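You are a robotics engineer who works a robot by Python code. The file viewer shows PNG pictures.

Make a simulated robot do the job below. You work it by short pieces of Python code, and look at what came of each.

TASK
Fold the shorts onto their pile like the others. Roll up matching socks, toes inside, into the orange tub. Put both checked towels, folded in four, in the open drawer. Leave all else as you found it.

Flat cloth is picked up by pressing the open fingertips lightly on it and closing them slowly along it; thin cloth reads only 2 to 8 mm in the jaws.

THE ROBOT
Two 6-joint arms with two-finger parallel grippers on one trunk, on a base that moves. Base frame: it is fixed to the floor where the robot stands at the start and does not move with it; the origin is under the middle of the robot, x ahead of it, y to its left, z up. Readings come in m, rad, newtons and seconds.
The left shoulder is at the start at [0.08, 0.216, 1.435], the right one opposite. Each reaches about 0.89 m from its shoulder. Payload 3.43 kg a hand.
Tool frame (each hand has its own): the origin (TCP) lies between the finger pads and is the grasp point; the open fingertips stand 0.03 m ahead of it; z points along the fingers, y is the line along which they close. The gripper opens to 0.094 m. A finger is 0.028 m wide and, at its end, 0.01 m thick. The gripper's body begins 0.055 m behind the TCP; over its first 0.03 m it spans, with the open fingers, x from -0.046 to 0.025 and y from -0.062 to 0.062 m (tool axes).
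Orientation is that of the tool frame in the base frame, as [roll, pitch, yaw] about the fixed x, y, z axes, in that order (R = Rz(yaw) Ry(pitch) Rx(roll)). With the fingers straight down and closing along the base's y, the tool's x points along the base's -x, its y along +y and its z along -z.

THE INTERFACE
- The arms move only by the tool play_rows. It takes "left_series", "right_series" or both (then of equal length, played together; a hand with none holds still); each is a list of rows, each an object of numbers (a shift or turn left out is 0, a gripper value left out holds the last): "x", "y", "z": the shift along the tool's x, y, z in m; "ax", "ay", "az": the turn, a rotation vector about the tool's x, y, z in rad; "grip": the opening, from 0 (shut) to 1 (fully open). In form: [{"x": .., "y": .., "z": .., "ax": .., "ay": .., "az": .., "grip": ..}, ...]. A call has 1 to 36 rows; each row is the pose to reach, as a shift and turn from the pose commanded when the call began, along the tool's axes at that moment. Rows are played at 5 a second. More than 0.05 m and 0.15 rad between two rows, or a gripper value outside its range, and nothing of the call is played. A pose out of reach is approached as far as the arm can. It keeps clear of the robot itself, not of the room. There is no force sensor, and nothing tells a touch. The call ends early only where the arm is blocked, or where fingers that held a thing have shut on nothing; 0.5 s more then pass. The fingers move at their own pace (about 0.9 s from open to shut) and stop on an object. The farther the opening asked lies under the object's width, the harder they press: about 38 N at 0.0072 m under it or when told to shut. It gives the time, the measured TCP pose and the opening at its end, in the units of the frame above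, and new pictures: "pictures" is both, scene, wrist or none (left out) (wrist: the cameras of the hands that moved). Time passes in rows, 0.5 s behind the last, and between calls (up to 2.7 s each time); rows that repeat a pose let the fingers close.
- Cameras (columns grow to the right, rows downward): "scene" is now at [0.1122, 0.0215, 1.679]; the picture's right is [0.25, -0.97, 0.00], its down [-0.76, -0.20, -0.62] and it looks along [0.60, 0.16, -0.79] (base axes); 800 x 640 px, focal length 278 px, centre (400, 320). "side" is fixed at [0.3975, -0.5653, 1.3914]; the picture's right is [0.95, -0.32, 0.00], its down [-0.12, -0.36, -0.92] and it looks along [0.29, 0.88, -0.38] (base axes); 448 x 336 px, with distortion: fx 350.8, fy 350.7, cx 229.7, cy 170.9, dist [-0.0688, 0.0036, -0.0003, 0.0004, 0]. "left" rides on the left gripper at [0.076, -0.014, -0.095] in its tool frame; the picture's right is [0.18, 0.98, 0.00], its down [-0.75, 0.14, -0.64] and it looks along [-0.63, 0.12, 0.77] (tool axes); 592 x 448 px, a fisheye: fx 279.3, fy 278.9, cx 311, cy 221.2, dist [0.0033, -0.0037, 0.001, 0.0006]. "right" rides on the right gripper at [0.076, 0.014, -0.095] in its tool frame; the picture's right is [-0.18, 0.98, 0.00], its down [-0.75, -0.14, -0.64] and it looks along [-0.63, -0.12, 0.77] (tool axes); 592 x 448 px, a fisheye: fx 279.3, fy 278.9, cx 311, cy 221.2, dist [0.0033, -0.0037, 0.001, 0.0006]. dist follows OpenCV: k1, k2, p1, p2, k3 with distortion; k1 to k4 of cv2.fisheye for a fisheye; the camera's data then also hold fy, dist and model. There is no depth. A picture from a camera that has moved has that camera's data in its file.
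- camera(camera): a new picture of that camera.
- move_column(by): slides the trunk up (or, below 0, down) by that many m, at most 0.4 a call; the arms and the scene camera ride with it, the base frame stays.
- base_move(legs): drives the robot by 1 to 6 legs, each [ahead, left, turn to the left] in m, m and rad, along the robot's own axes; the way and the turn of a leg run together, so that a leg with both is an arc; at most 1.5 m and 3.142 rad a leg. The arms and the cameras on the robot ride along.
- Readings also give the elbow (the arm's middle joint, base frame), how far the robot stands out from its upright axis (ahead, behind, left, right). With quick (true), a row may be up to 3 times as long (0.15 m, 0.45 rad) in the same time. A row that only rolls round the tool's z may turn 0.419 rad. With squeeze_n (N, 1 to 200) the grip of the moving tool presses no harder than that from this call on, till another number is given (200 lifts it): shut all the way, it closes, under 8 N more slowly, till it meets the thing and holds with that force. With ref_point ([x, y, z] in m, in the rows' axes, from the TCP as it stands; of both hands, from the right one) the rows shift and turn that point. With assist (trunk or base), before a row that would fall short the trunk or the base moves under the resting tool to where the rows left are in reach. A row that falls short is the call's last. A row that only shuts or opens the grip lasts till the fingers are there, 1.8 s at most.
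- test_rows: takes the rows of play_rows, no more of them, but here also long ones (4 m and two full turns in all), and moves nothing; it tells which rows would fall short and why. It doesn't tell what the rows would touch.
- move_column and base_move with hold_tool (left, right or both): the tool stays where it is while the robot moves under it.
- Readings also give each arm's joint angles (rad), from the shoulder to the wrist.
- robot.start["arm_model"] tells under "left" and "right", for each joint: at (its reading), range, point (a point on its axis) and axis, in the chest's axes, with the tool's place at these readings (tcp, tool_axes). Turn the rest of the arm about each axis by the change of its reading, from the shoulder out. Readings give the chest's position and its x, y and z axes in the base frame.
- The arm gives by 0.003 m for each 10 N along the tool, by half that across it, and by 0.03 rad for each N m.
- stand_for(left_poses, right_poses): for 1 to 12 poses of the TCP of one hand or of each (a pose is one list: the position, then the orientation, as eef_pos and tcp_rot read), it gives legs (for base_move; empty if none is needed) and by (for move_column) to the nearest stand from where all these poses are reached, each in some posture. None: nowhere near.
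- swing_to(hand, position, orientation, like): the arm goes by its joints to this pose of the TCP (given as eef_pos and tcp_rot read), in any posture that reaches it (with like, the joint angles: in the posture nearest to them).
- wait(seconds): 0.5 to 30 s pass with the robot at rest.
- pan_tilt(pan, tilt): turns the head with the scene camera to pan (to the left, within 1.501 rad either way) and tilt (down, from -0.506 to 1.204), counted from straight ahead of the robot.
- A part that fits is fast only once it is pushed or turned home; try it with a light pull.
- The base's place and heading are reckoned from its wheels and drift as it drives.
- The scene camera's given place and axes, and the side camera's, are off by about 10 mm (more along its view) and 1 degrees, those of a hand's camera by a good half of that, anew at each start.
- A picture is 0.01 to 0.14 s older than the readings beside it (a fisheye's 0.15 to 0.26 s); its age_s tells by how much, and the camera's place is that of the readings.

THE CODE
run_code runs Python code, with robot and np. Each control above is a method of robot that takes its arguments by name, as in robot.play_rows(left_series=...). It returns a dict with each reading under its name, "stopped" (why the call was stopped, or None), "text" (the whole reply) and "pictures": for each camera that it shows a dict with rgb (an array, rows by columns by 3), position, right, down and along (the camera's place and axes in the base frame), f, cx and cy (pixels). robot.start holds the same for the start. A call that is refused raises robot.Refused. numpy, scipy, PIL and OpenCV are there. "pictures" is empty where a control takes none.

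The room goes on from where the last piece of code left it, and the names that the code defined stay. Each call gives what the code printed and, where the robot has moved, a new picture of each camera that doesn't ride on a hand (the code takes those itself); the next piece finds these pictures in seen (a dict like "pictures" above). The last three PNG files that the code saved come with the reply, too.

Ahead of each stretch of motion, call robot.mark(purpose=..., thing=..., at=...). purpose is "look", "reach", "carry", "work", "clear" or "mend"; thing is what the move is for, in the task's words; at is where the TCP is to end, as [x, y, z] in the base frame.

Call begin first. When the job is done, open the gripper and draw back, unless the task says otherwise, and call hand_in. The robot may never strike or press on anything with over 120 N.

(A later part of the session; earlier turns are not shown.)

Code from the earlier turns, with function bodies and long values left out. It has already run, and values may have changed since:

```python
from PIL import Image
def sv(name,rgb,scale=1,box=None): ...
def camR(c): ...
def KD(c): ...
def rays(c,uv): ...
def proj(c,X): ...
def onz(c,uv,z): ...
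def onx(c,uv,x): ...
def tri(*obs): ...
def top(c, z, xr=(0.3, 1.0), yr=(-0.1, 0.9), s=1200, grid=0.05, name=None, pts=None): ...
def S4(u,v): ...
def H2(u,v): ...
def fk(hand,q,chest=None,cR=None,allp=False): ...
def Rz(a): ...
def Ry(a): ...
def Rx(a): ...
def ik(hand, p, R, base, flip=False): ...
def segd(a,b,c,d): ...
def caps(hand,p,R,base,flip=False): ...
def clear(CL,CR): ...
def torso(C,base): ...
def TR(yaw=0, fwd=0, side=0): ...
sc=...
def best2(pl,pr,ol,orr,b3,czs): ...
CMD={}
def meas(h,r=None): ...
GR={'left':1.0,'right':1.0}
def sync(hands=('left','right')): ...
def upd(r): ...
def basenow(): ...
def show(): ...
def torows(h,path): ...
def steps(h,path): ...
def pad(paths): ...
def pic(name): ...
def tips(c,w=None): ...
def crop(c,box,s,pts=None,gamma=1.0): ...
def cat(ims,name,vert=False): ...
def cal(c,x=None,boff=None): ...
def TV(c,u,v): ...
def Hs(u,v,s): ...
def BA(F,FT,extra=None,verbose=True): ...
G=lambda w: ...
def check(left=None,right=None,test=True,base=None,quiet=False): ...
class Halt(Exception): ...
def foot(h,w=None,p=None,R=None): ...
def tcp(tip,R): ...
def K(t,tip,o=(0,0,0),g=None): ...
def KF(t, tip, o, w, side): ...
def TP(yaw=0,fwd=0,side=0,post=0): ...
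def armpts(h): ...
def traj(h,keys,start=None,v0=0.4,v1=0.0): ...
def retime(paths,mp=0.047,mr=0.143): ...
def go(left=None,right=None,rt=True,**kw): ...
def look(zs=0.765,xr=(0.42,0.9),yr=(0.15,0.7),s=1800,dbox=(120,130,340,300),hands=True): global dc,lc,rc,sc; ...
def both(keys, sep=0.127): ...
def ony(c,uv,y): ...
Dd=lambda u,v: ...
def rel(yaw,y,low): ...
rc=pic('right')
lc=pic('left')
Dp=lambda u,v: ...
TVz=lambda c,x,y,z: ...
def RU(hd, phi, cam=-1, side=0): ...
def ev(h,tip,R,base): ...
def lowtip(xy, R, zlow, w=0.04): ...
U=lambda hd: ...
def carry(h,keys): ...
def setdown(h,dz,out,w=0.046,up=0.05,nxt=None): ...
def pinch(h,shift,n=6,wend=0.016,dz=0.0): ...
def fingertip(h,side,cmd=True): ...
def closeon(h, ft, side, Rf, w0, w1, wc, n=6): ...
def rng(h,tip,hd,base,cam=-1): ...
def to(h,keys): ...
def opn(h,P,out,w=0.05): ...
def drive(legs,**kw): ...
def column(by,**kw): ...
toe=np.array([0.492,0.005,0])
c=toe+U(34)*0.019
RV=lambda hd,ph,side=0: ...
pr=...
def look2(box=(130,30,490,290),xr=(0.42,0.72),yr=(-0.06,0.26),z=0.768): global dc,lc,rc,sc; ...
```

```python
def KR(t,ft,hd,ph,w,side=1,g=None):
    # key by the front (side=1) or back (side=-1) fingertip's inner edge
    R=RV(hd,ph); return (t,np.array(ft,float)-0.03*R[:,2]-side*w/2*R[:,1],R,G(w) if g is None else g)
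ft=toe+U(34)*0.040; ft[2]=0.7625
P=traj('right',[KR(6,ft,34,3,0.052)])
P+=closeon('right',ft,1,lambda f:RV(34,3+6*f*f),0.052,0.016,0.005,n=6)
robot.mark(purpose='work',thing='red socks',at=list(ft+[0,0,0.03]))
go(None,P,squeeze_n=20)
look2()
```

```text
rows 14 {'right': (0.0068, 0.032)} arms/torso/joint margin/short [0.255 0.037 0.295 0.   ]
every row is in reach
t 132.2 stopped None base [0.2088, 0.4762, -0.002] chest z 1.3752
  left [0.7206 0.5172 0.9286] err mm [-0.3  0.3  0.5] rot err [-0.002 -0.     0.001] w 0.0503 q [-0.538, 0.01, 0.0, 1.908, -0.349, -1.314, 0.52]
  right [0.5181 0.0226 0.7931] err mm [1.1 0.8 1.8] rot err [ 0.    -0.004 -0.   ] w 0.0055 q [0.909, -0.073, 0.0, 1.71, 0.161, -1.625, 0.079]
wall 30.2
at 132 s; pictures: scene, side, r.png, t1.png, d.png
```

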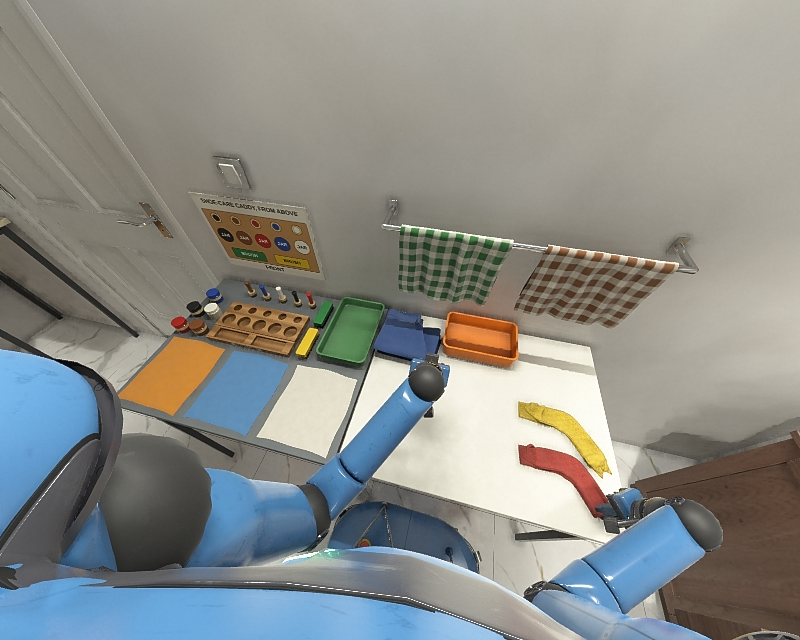

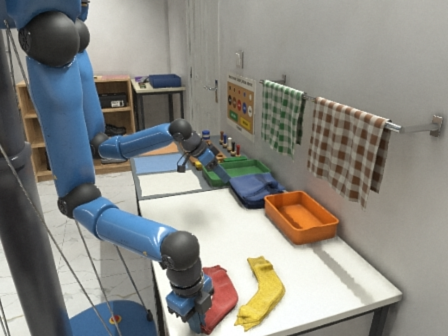

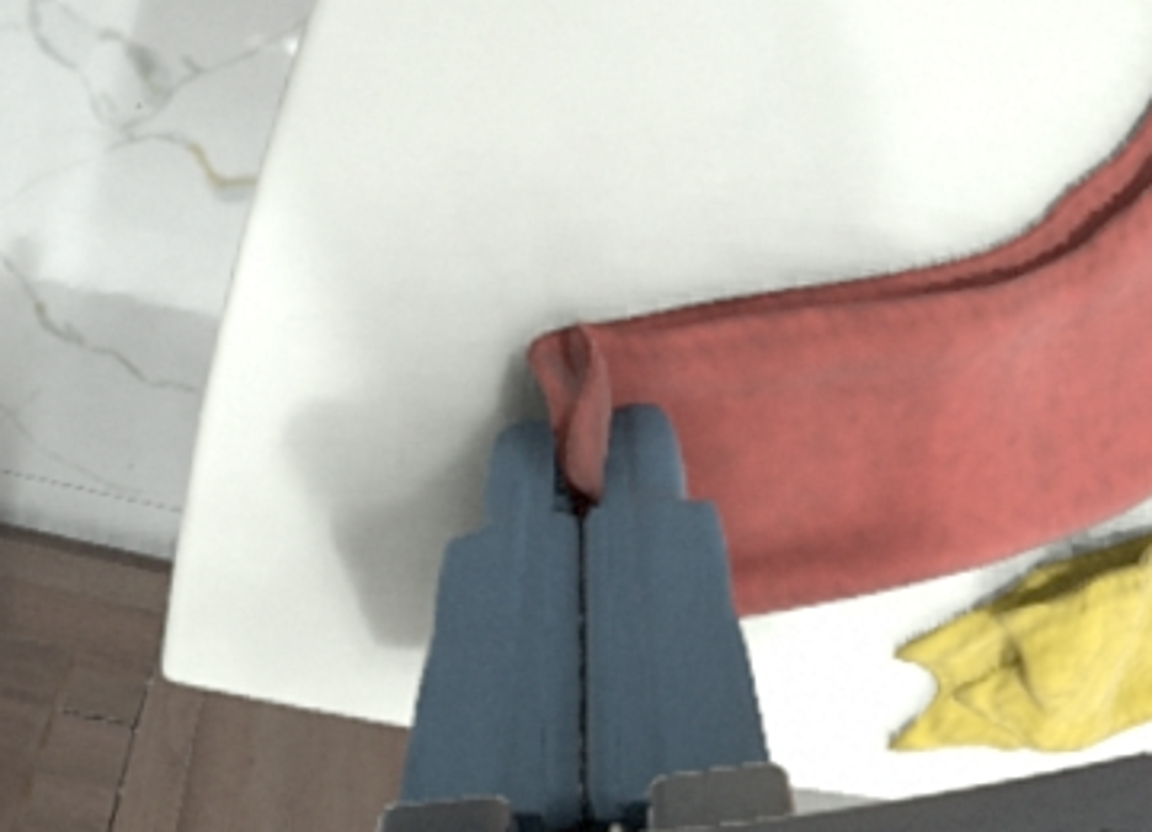

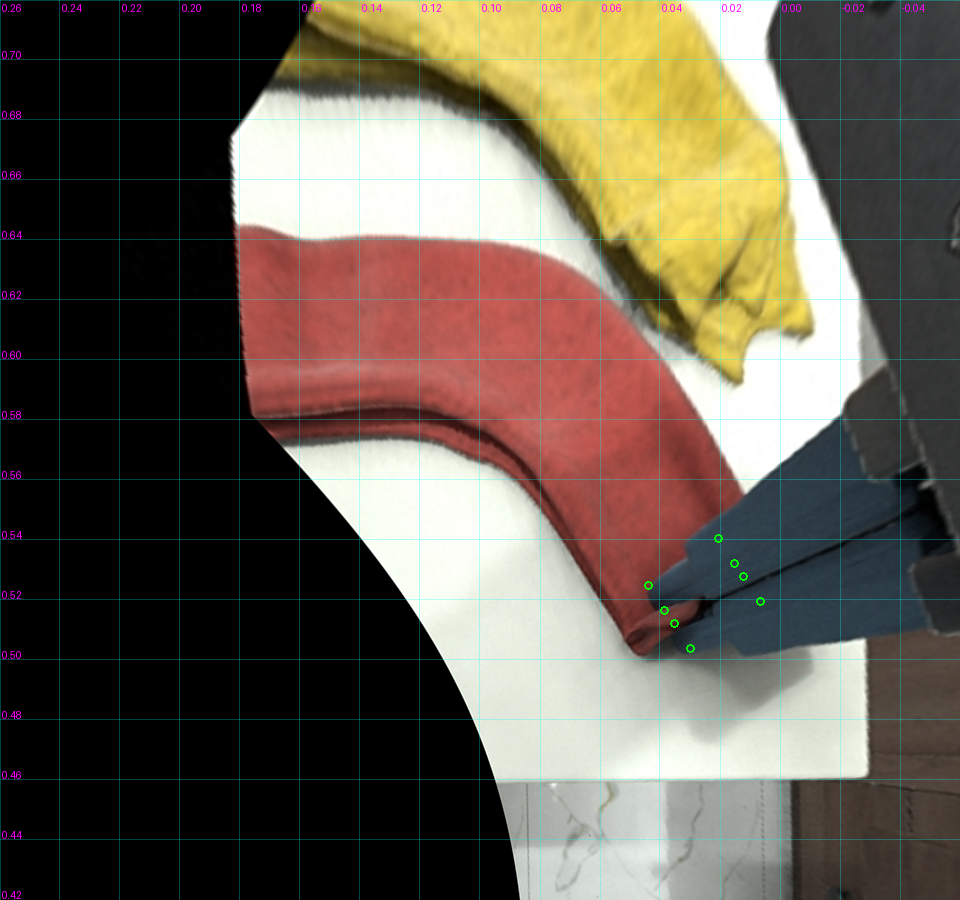

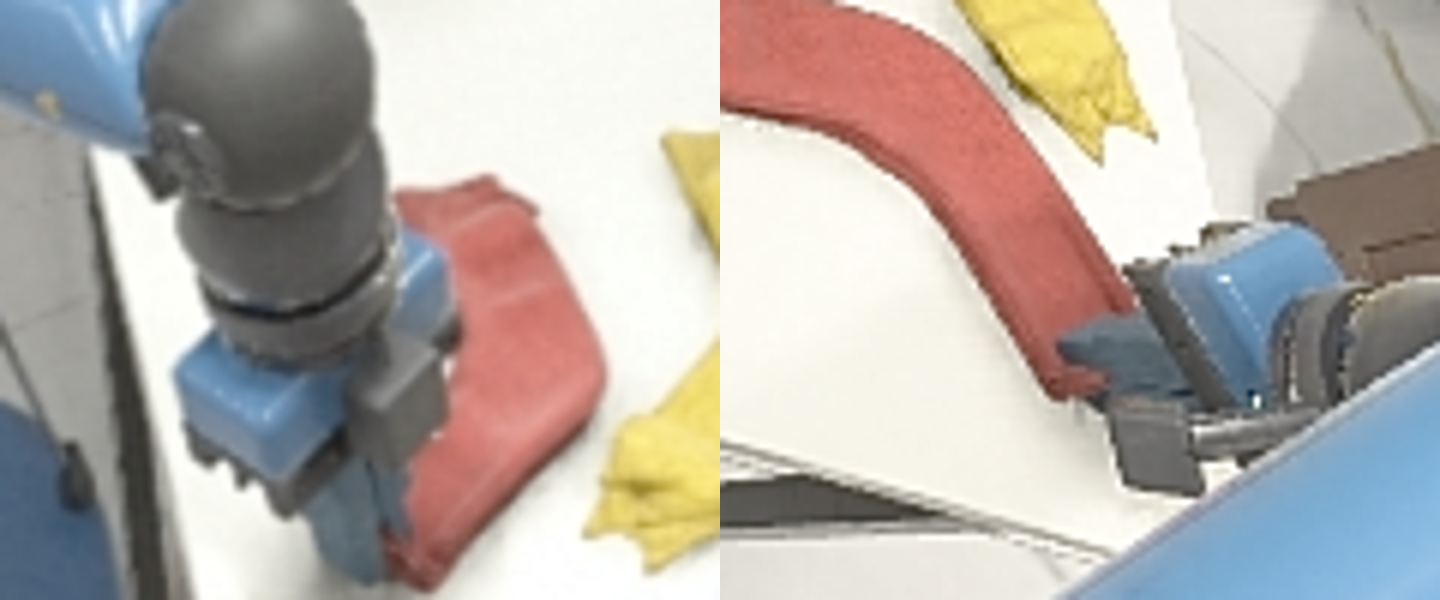

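```python
f0=ft.copy(); u=U(34)
P=traj('right',[KR(4,f0+[0,0,0.009],34,-18,0.005,g=0),KR(9,f0+u*0.002+[0,0,0.0125],34,-58,0.005,g=0)])
e=f0+u*0.002+[0,0,0.0125]; ax=-RV(34,-58)[:,2]
P+=[KR(0,e+ax*0.001,34,-58,0.005,g=G(0.016))[1:],KR(0,e+ax*0.002,34,-58,0.012,g=G(0.016))[1:]]
P+=traj('right',[KR(6,e+u*0.042+[0,0,0.008],34,-52,0.016),KR(12,e+u*0.035+[0,0,0.03],34,-15,0.045)],start=P[-1])
go(None,P)
look2()
```

```text
rows 24 {'right': (0.0112, 0.141)} arms/torso/joint margin/short [0.208 0.039 0.05  0.   ]
every row is in reach
t 137.5 stopped None base [0.2088, 0.4762, -0.002] chest z 1.3752
  left [0.7207 0.5169 0.9285] err mm [-0.2  0.   0.4] rot err [0.    0.    0.002] w 0.0503 q [-0.538, 0.01, 0.0, 1.908, -0.349, -1.314, 0.52]
  right [0.5449 0.0411 0.8406] err mm [0.6 0.9 0.8] rot err [ 0.002 -0.003  0.005] w 0.0447 q [0.574, 0.003, 0.0, 1.765, -0.248, -1.862, 0.339]
wall 43.9
at 137 s; pictures: scene, side, r.png, t1.png, d.png
```

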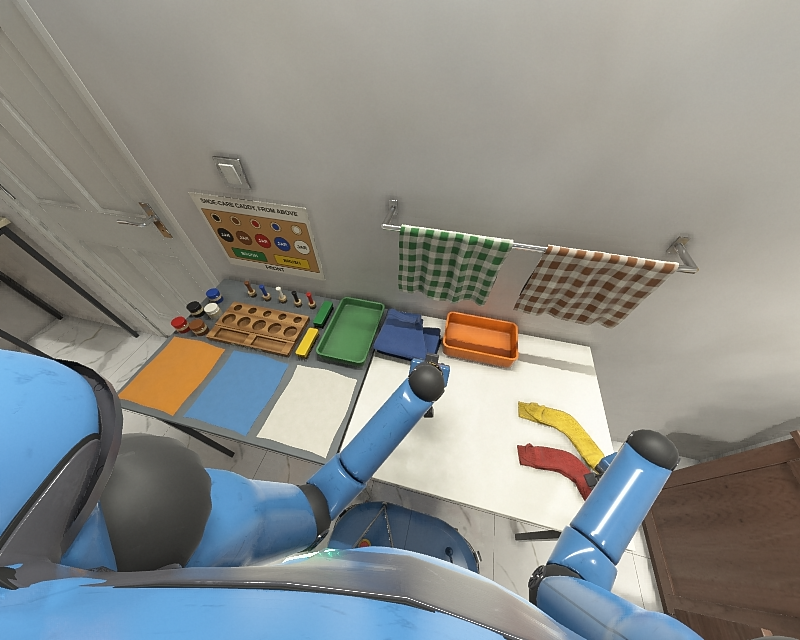

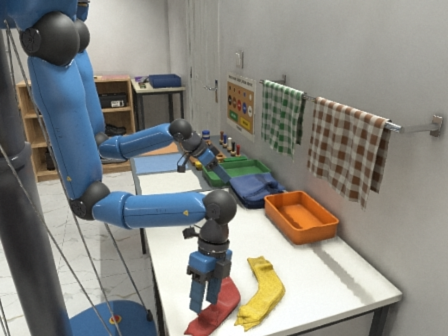

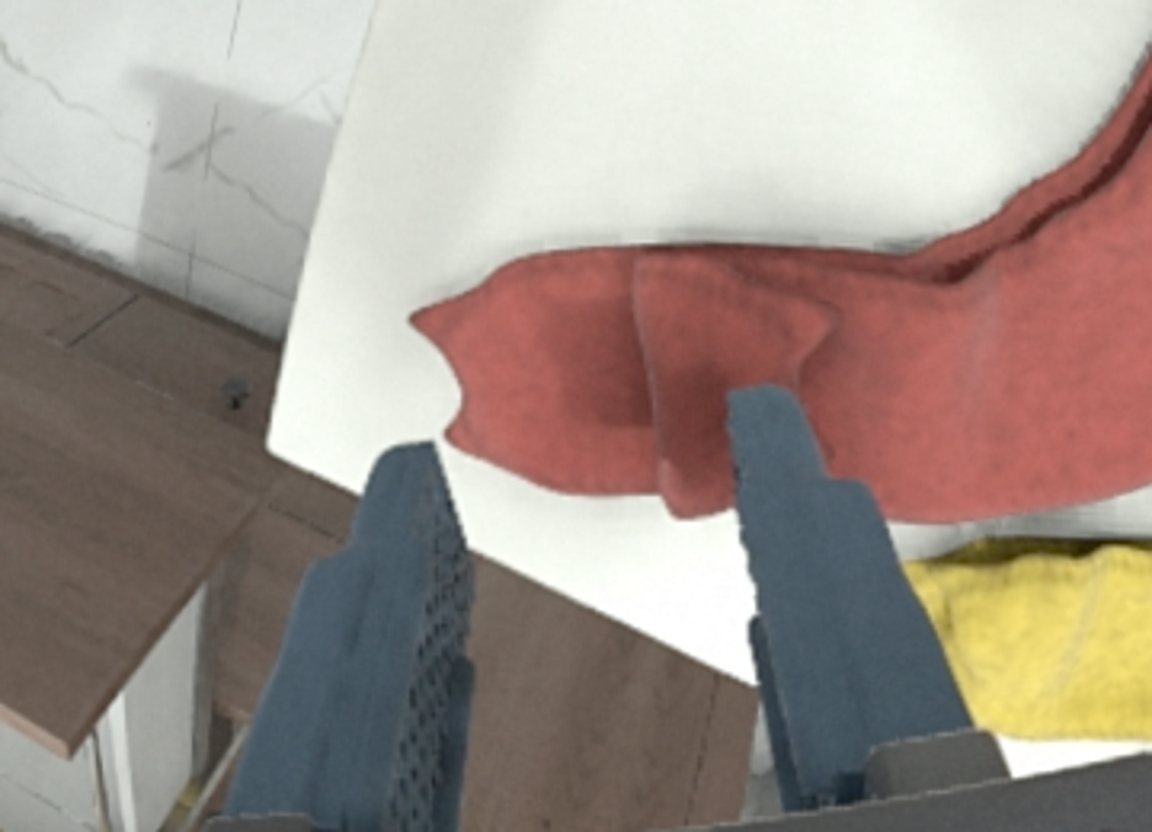

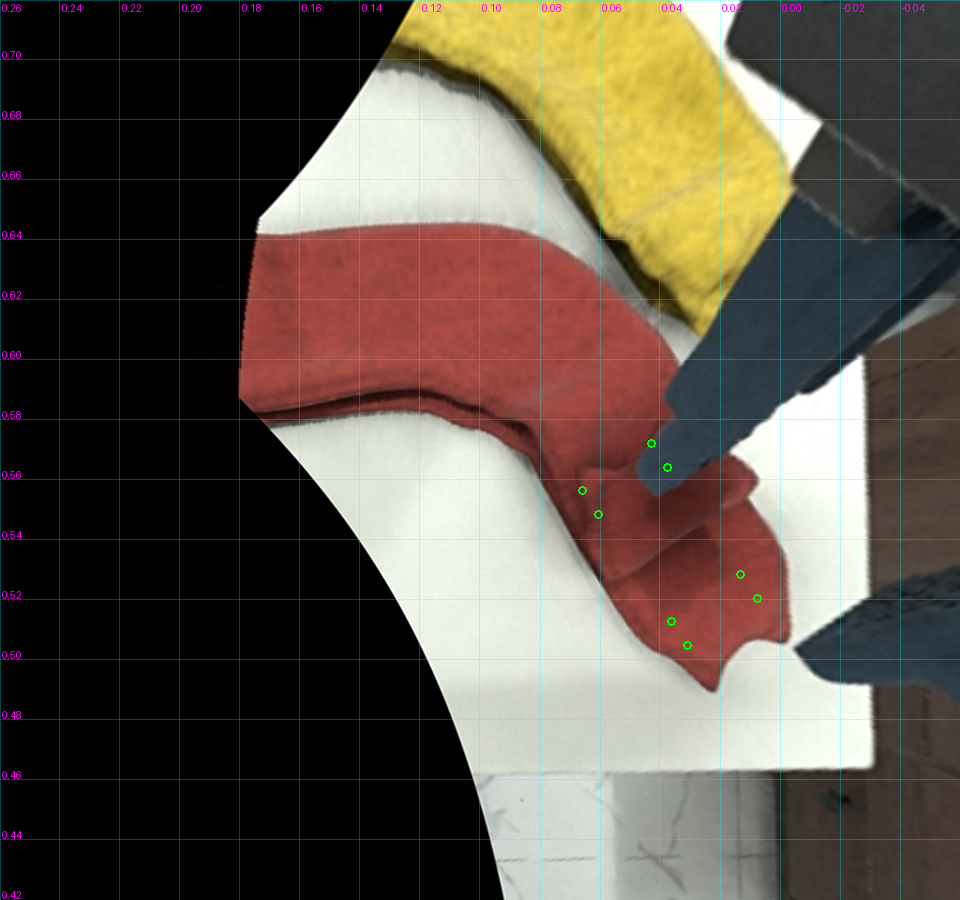

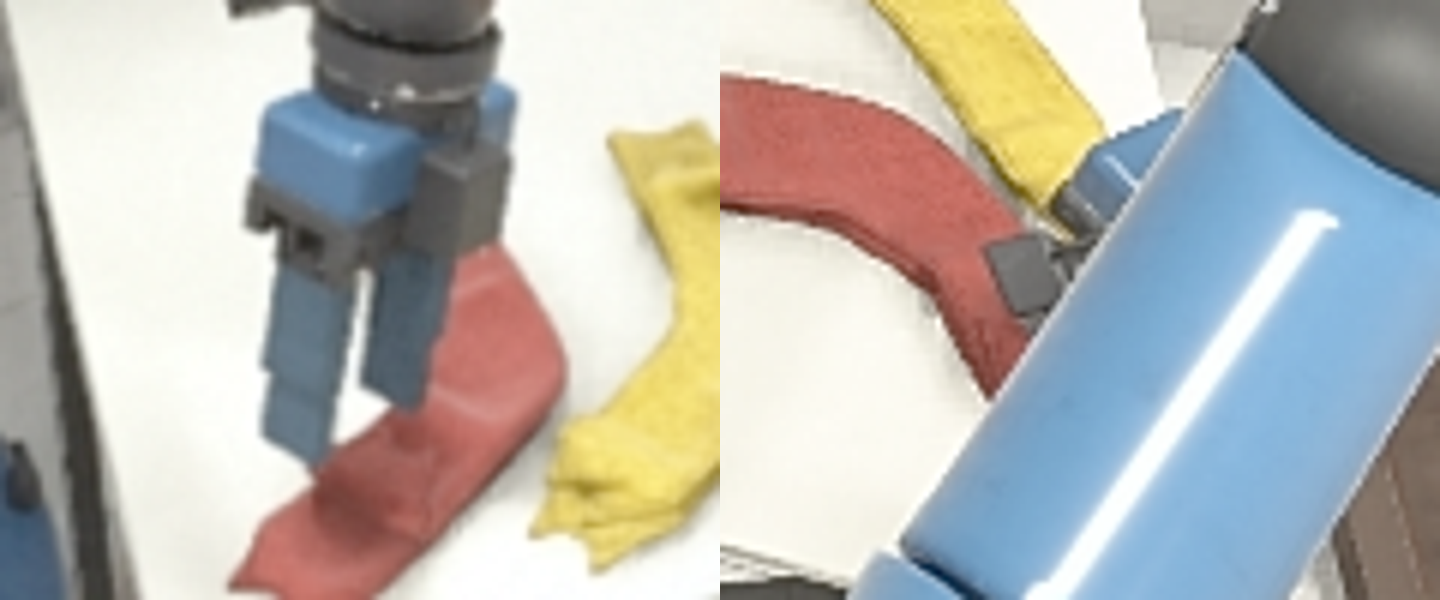

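```python
toe=np.array([0.497,0.009,0]); u=U(33)
ft=toe+u*0.036; ft[2]=0.761
P=traj('right',[KR(6,ft-u*0.004+[0,0,0.028],33,0,0.048),KR(10,ft-u*0.003+[0,0,0.006],33,2,0.048),KR(12,ft,33,2,0.048)])
CM0=P[-1]
P+=closeon('right',ft,1,lambda f:RV(33,2+4*f*f),0.048,0.015,0.003,n=6)
robot.mark(purpose='mend',thing='red socks',at=list(ft+[0,0,0.03]))
go(None,P,squeeze_n=20)
look2()
```

```text
rows 20 {'right': (0.0115, 0.055)} arms/torso/joint margin/short [0.254 0.037 0.165 0.   ]
every row is in reach
t 142.4 stopped None base [0.2088, 0.4762, -0.002] chest z 1.3752
  left [0.7206 0.5171 0.9286] err mm [-0.3  0.2  0.5] rot err [-0.002 -0.     0.001] w 0.0503 q [-0.538, 0.01, 0.0, 1.908, -0.349, -1.314, 0.52]
  right [0.5221 0.0254 0.7917] err mm [1.3 0.9 1.3] rot err [-0.004 -0.003  0.   ] w 0.004 q [0.86, -0.072, 0.0, 1.71, 0.103, -1.62, 0.143]
wall 21.1
at 142 s; pictures: scene, side, r.png, t1.png, d.png
```

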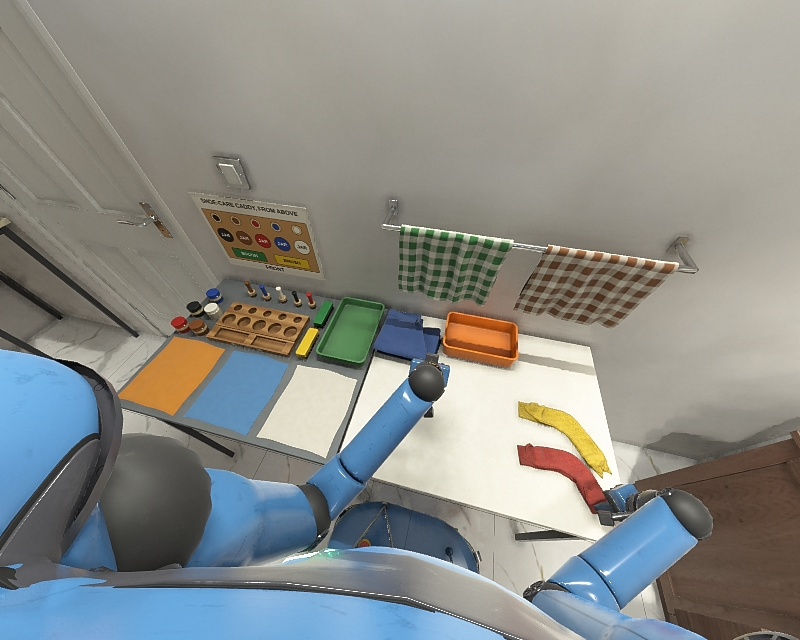

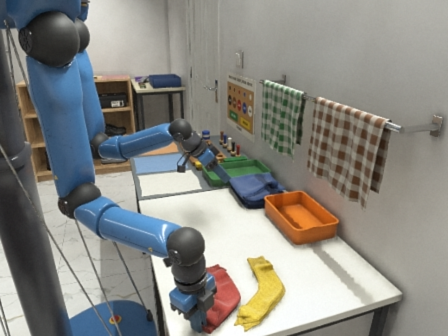

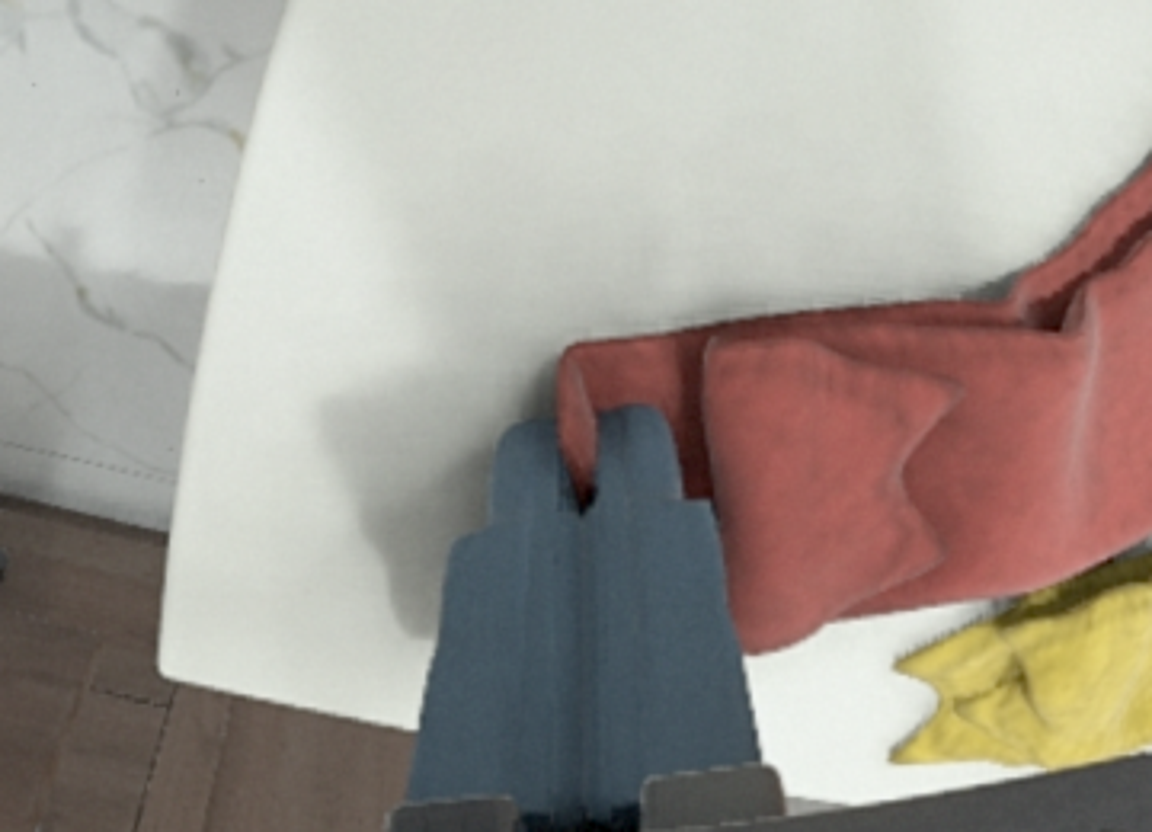

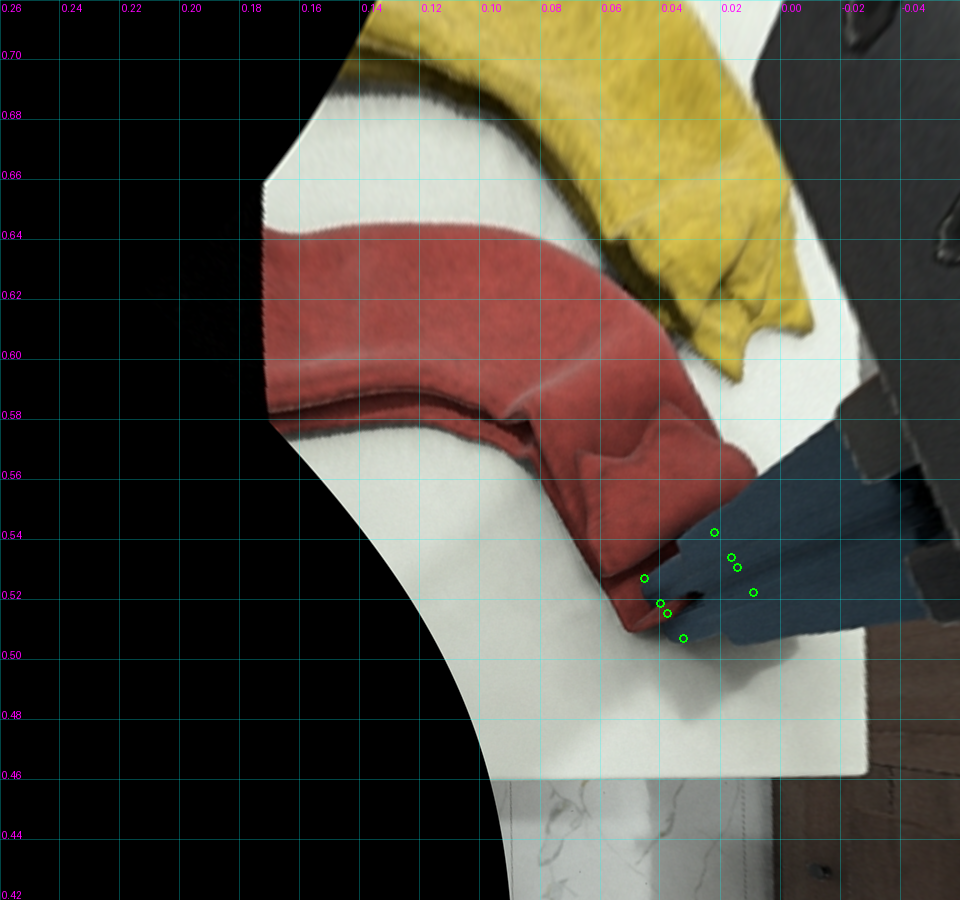

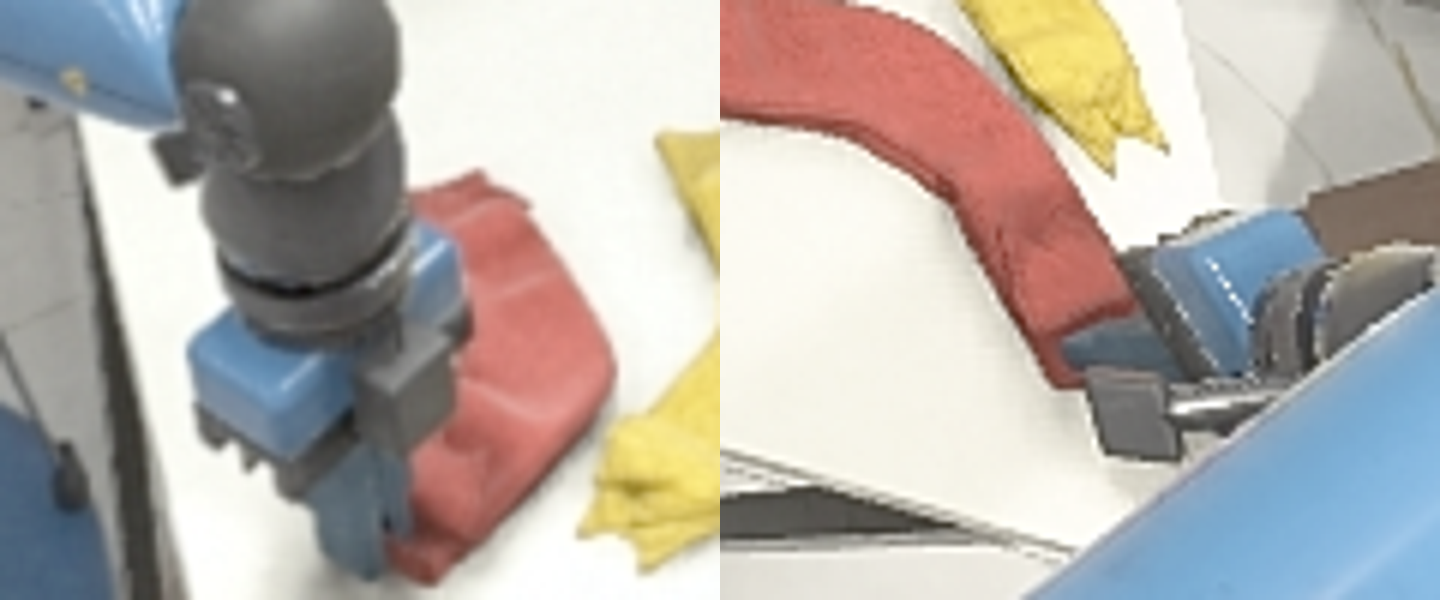

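```python
def S(s,z,o=None,uu=None):
    q=(toe if o is None else o)+(u if uu is None else uu)*s; q=q.copy(); q[2]=z; return q
P=traj('right',[KR(3,S(0.038,0.777),33,-14,0.004,g=0),KR(7,S(0.053,0.789),33,-42,0.004,g=0),KR(11,S(0.071,0.785),33,-62,0.004,g=0)])
P+=[KR(0,S(0.0715,0.785),33,-62,0.004,g=G(0.013))[1:],KR(0,S(0.0725,0.785),33,-62,0.010,g=G(0.013))[1:]]
P+=traj('right',[KR(7,S(0.112,0.784),33,-58,0.013),KR(14,S(0.108,0.805),33,-12,0.06)],start=P[-1])
robot.mark(purpose='work',thing='red socks',at=list(P[-1][0]))
go(None,P)
look2()
```

```text
rows 28 {'right': (0.0107, 0.14)} arms/torso/joint margin/short [0.185 0.041 0.04  0.   ]
every row is in reach
t 148.3 stopped None base [0.2088, 0.4762, -0.002] chest z 1.3752
  left [0.7207 0.5168 0.9286] err mm [-0.2 -0.1  0.5] rot err [0.    0.    0.002] w 0.0503 q [-0.538, 0.01, 0.0, 1.908, -0.349, -1.314, 0.52]
  right [0.5688 0.0558 0.841 ] err mm [0.6 0.6 0.4] rot err [ 0.001 -0.002  0.003] w 0.06 q [0.532, 0.03, 0.0, 1.744, -0.194, -1.861, 0.414]
wall 44.9
at 148 s; pictures: scene, side, r.png, t1.png, d.png
```

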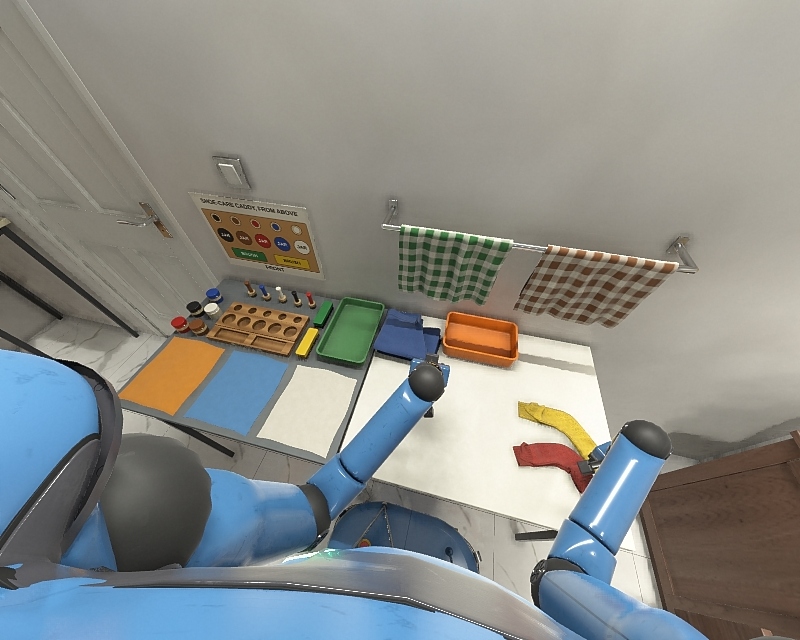

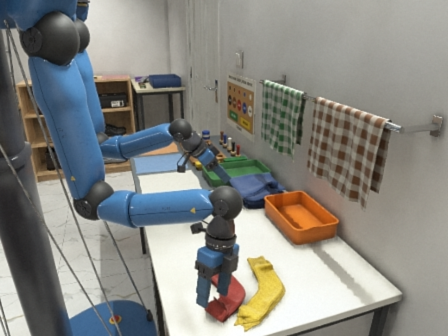

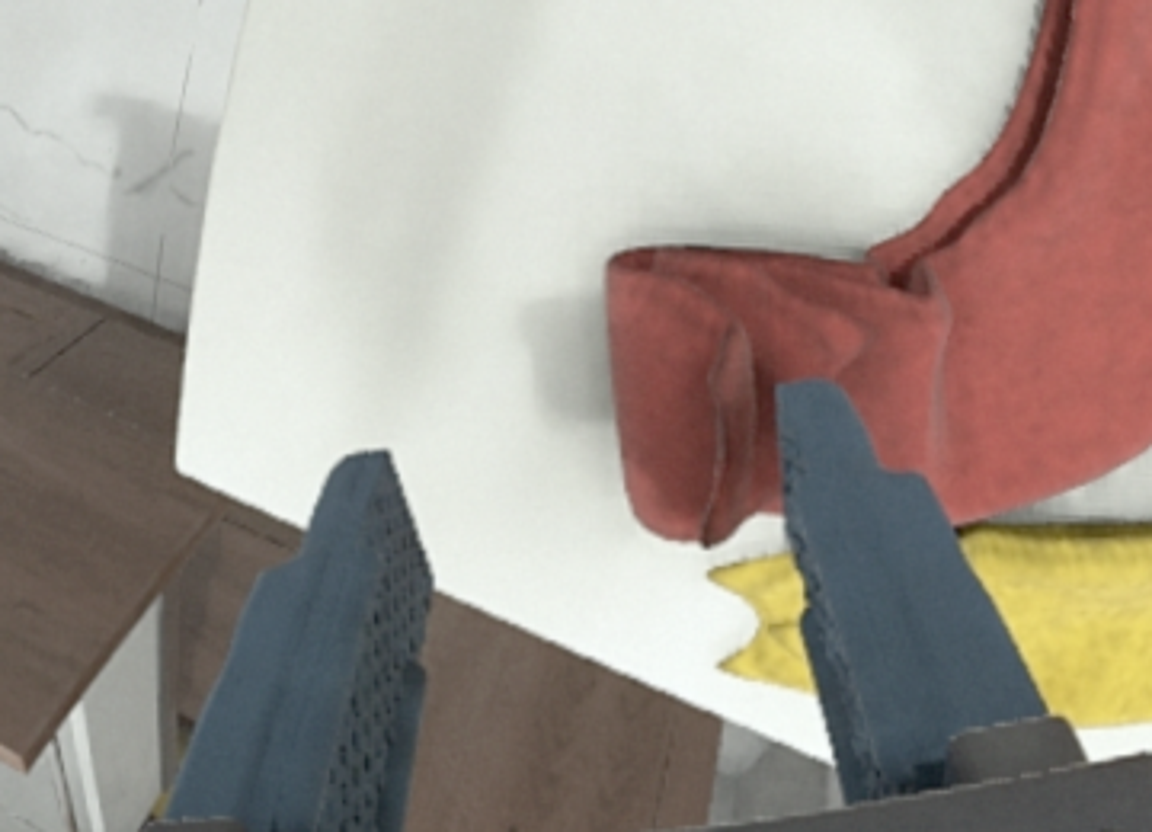

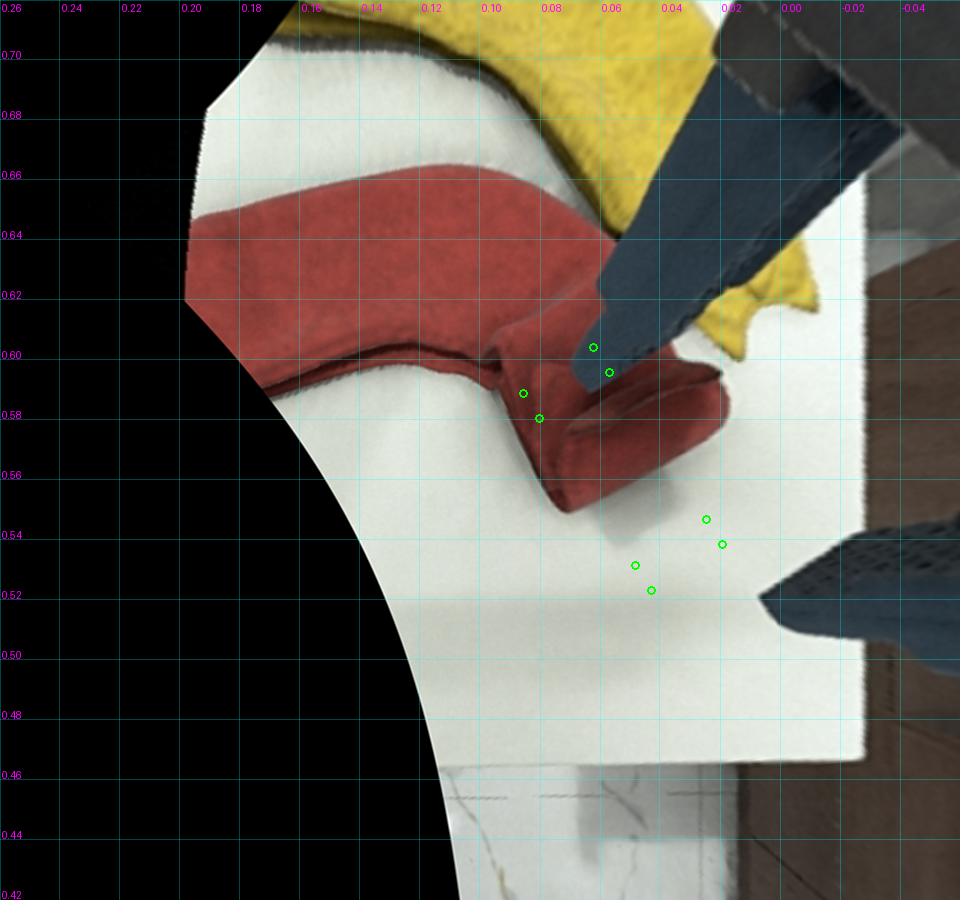

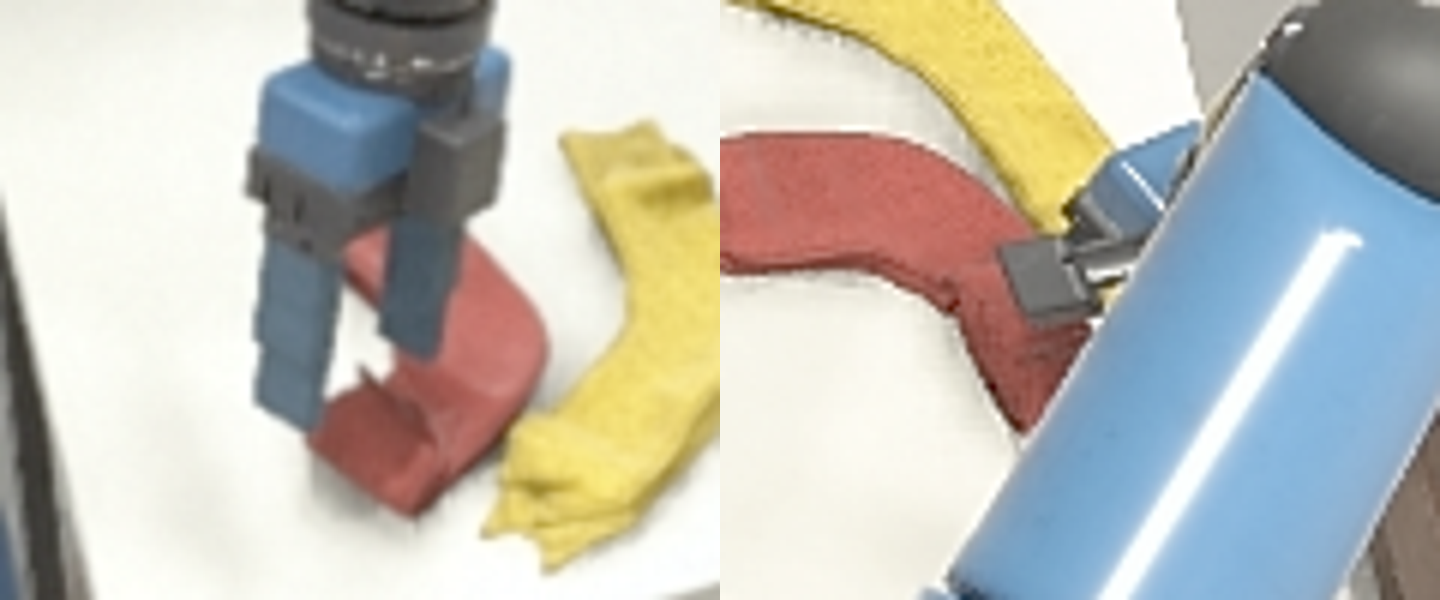

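```python
look2(xr=(0.44,0.80),yr=(-0.06,0.28))
print(meas('right'),CMD['right'],GR)
```

```text
(array([0.5688, 0.0558, 0.841 ]), array([[-0.54735767,  0.8189305 , -0.17248889],
       [ 0.83689879,  0.53560585, -0.11281306],
       [ 0.        , -0.20610484, -0.97852992]])) (array([0.5681972 , 0.055236  , 0.84058178]), array([[-5.44639035e-01,  8.20343604e-01, -1.74369416e-01],
       [ 8.38670568e-01,  5.32737365e-01, -1.13236823e-01],
       [ 1.24630889e-16, -2.07911691e-01, -9.78147601e-01]])) {'left': 0.5319148936170213, 'right': np.float64(0.6382978723404255)}
at 148 s; pictures: r.png, t1.png, d.png
```

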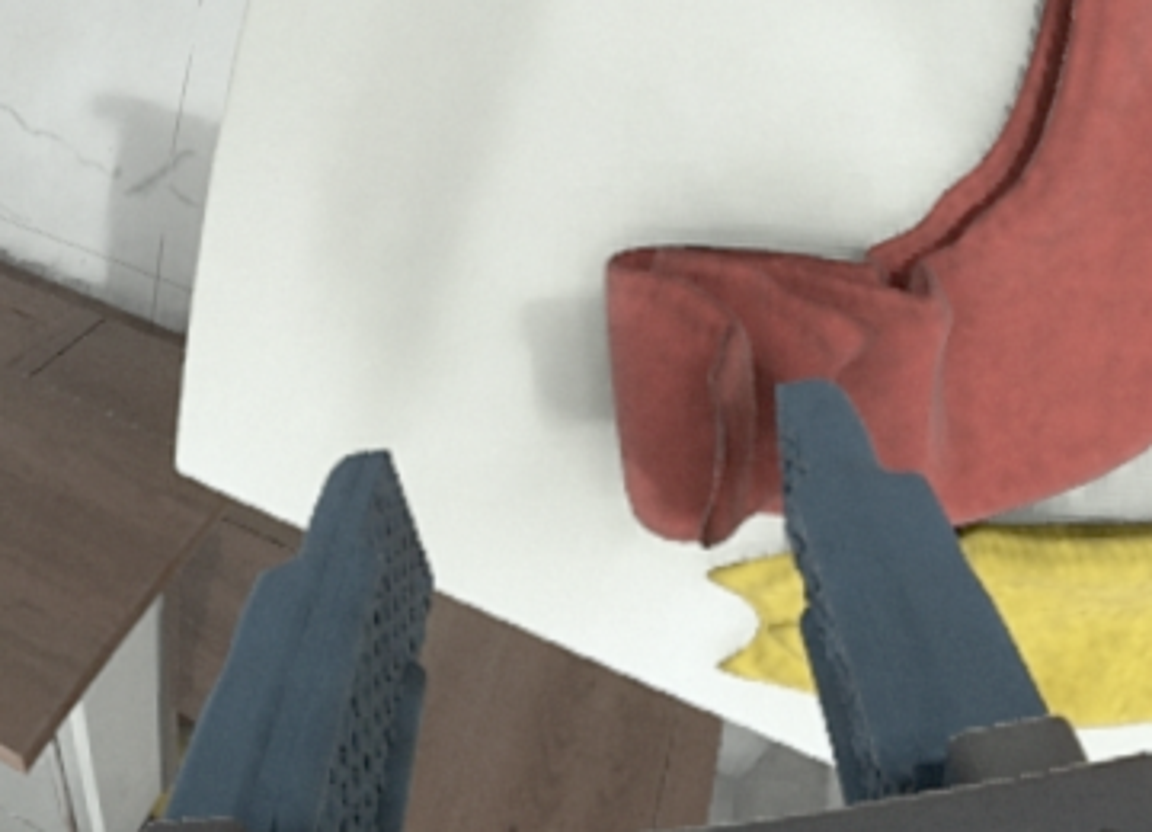

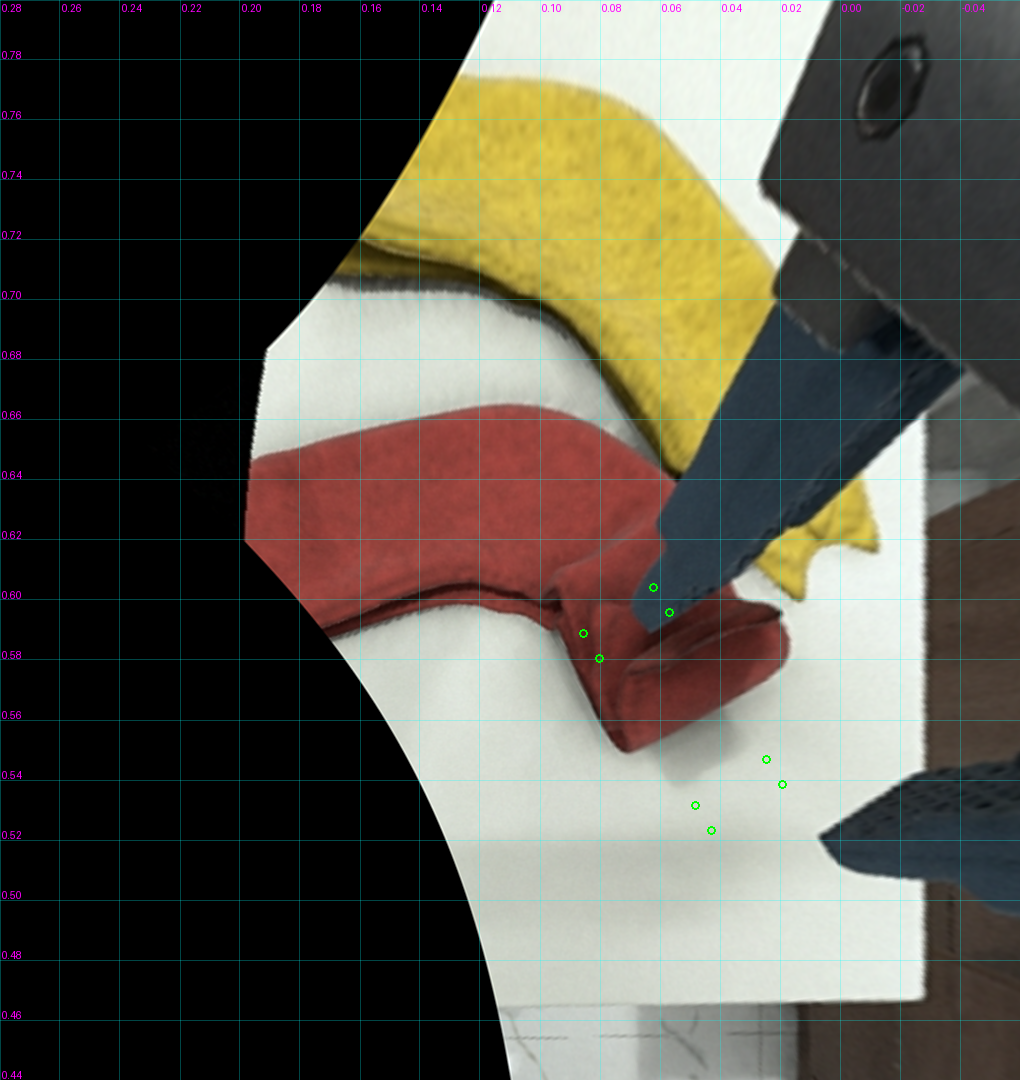

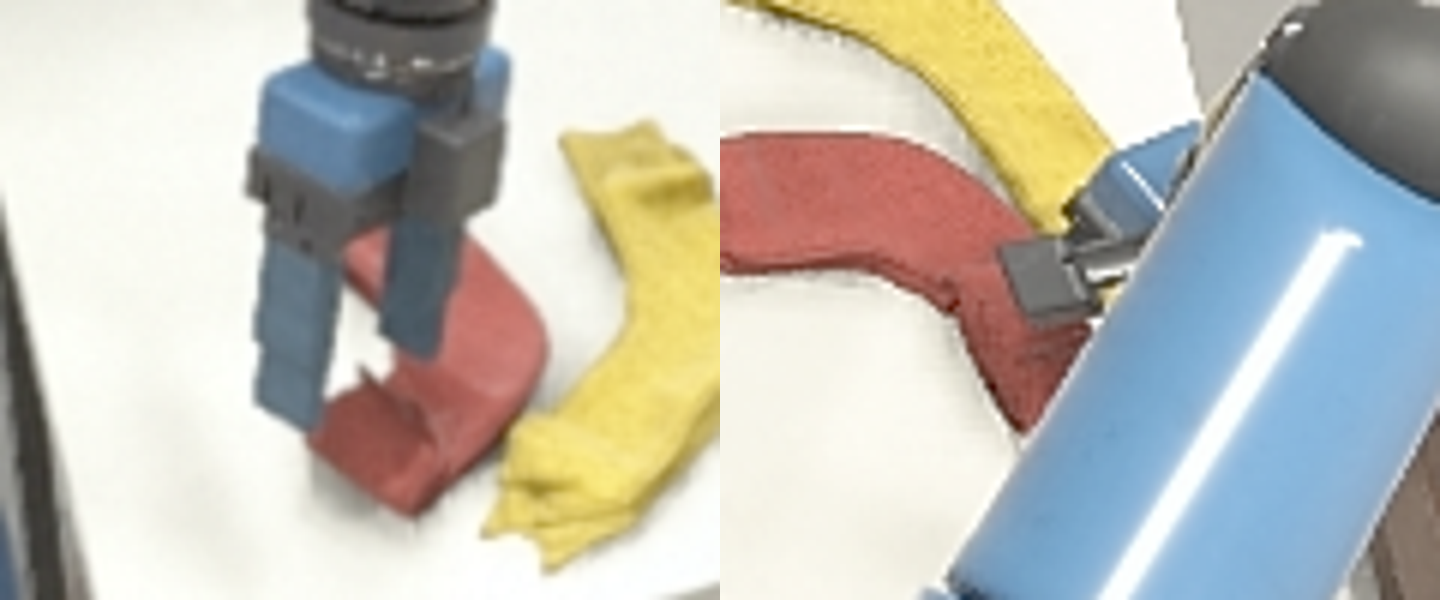

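```python
def enh(c,box,s,lo=2,hi=98,ch=0):
    a=np.asarray(c['rgb']).astype(float)[box[1]:box[3],box[0]:box[2]]
    m=(a[...,0]>a[...,2]*1.25)
    g=a[...,ch]; l,h=np.percentile(g[m],[lo,hi]) if m.sum()>50 else (0,255)
    b=np.clip((g-l)/(h-l),0,1)*200+30
    out=np.where(m[...,None],np.stack([b,b*0.8,b*0.7],-1),a)
    im=Image.fromarray(out.astype(np.uint8)); return im.resize((int(im.width*s),int(im.height*s)),Image.BICUBIC)
enh(rc,(305,80,455,215),7).save('r.png')
u0,v0=proj(cal(dc),[[0.585,0.06,0.77]])[0].astype(int)
enh(dc,(u0-30,v0-28,u0+35,v0+22),16).save('d.png')
print(u0,v0)
for uv in [(305+ (850/3.2+130-305),350/3.2+30),(930/3.2+130,265/3.2+30),(935/3.2+130,460/3.2+30),(735/3.2+130,320/3.2+30),(705/3.2+130,545/3.2+30),(610/3.2+130,262/3.2+30),(630/3.2+130,520/3.2+30)]:
    print(np.round(uv,1),[np.round(onz(cal(rc),[uv],z)[0],3) for z in (0.77,0.78)])
```

```text
220 307
[395.6 139.4] [array([0.597, 0.078, 0.77 ]), array([0.595, 0.082, 0.78 ])]
[420.6 112.8] [array([0.601, 0.101, 0.77 ]), array([0.598, 0.103, 0.78 ])]
[422.2 173.8] [array([0.625, 0.067, 0.77 ]), array([0.621, 0.071, 0.78 ])]
[359.7 130. ] [array([0.576, 0.072, 0.77 ]), array([0.574, 0.076, 0.78 ])]
[350.3 200.3] [array([0.595, 0.022, 0.77 ]), array([0.593, 0.029, 0.78 ])]
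[320.6 111.9] [array([0.55 , 0.072, 0.77 ]), array([0.55 , 0.076, 0.78 ])]
[326.9 192.5] [array([0.578, 0.019, 0.77 ]), array([0.576, 0.026, 0.78 ])]
at 148 s; pictures: r.png, d.png
```

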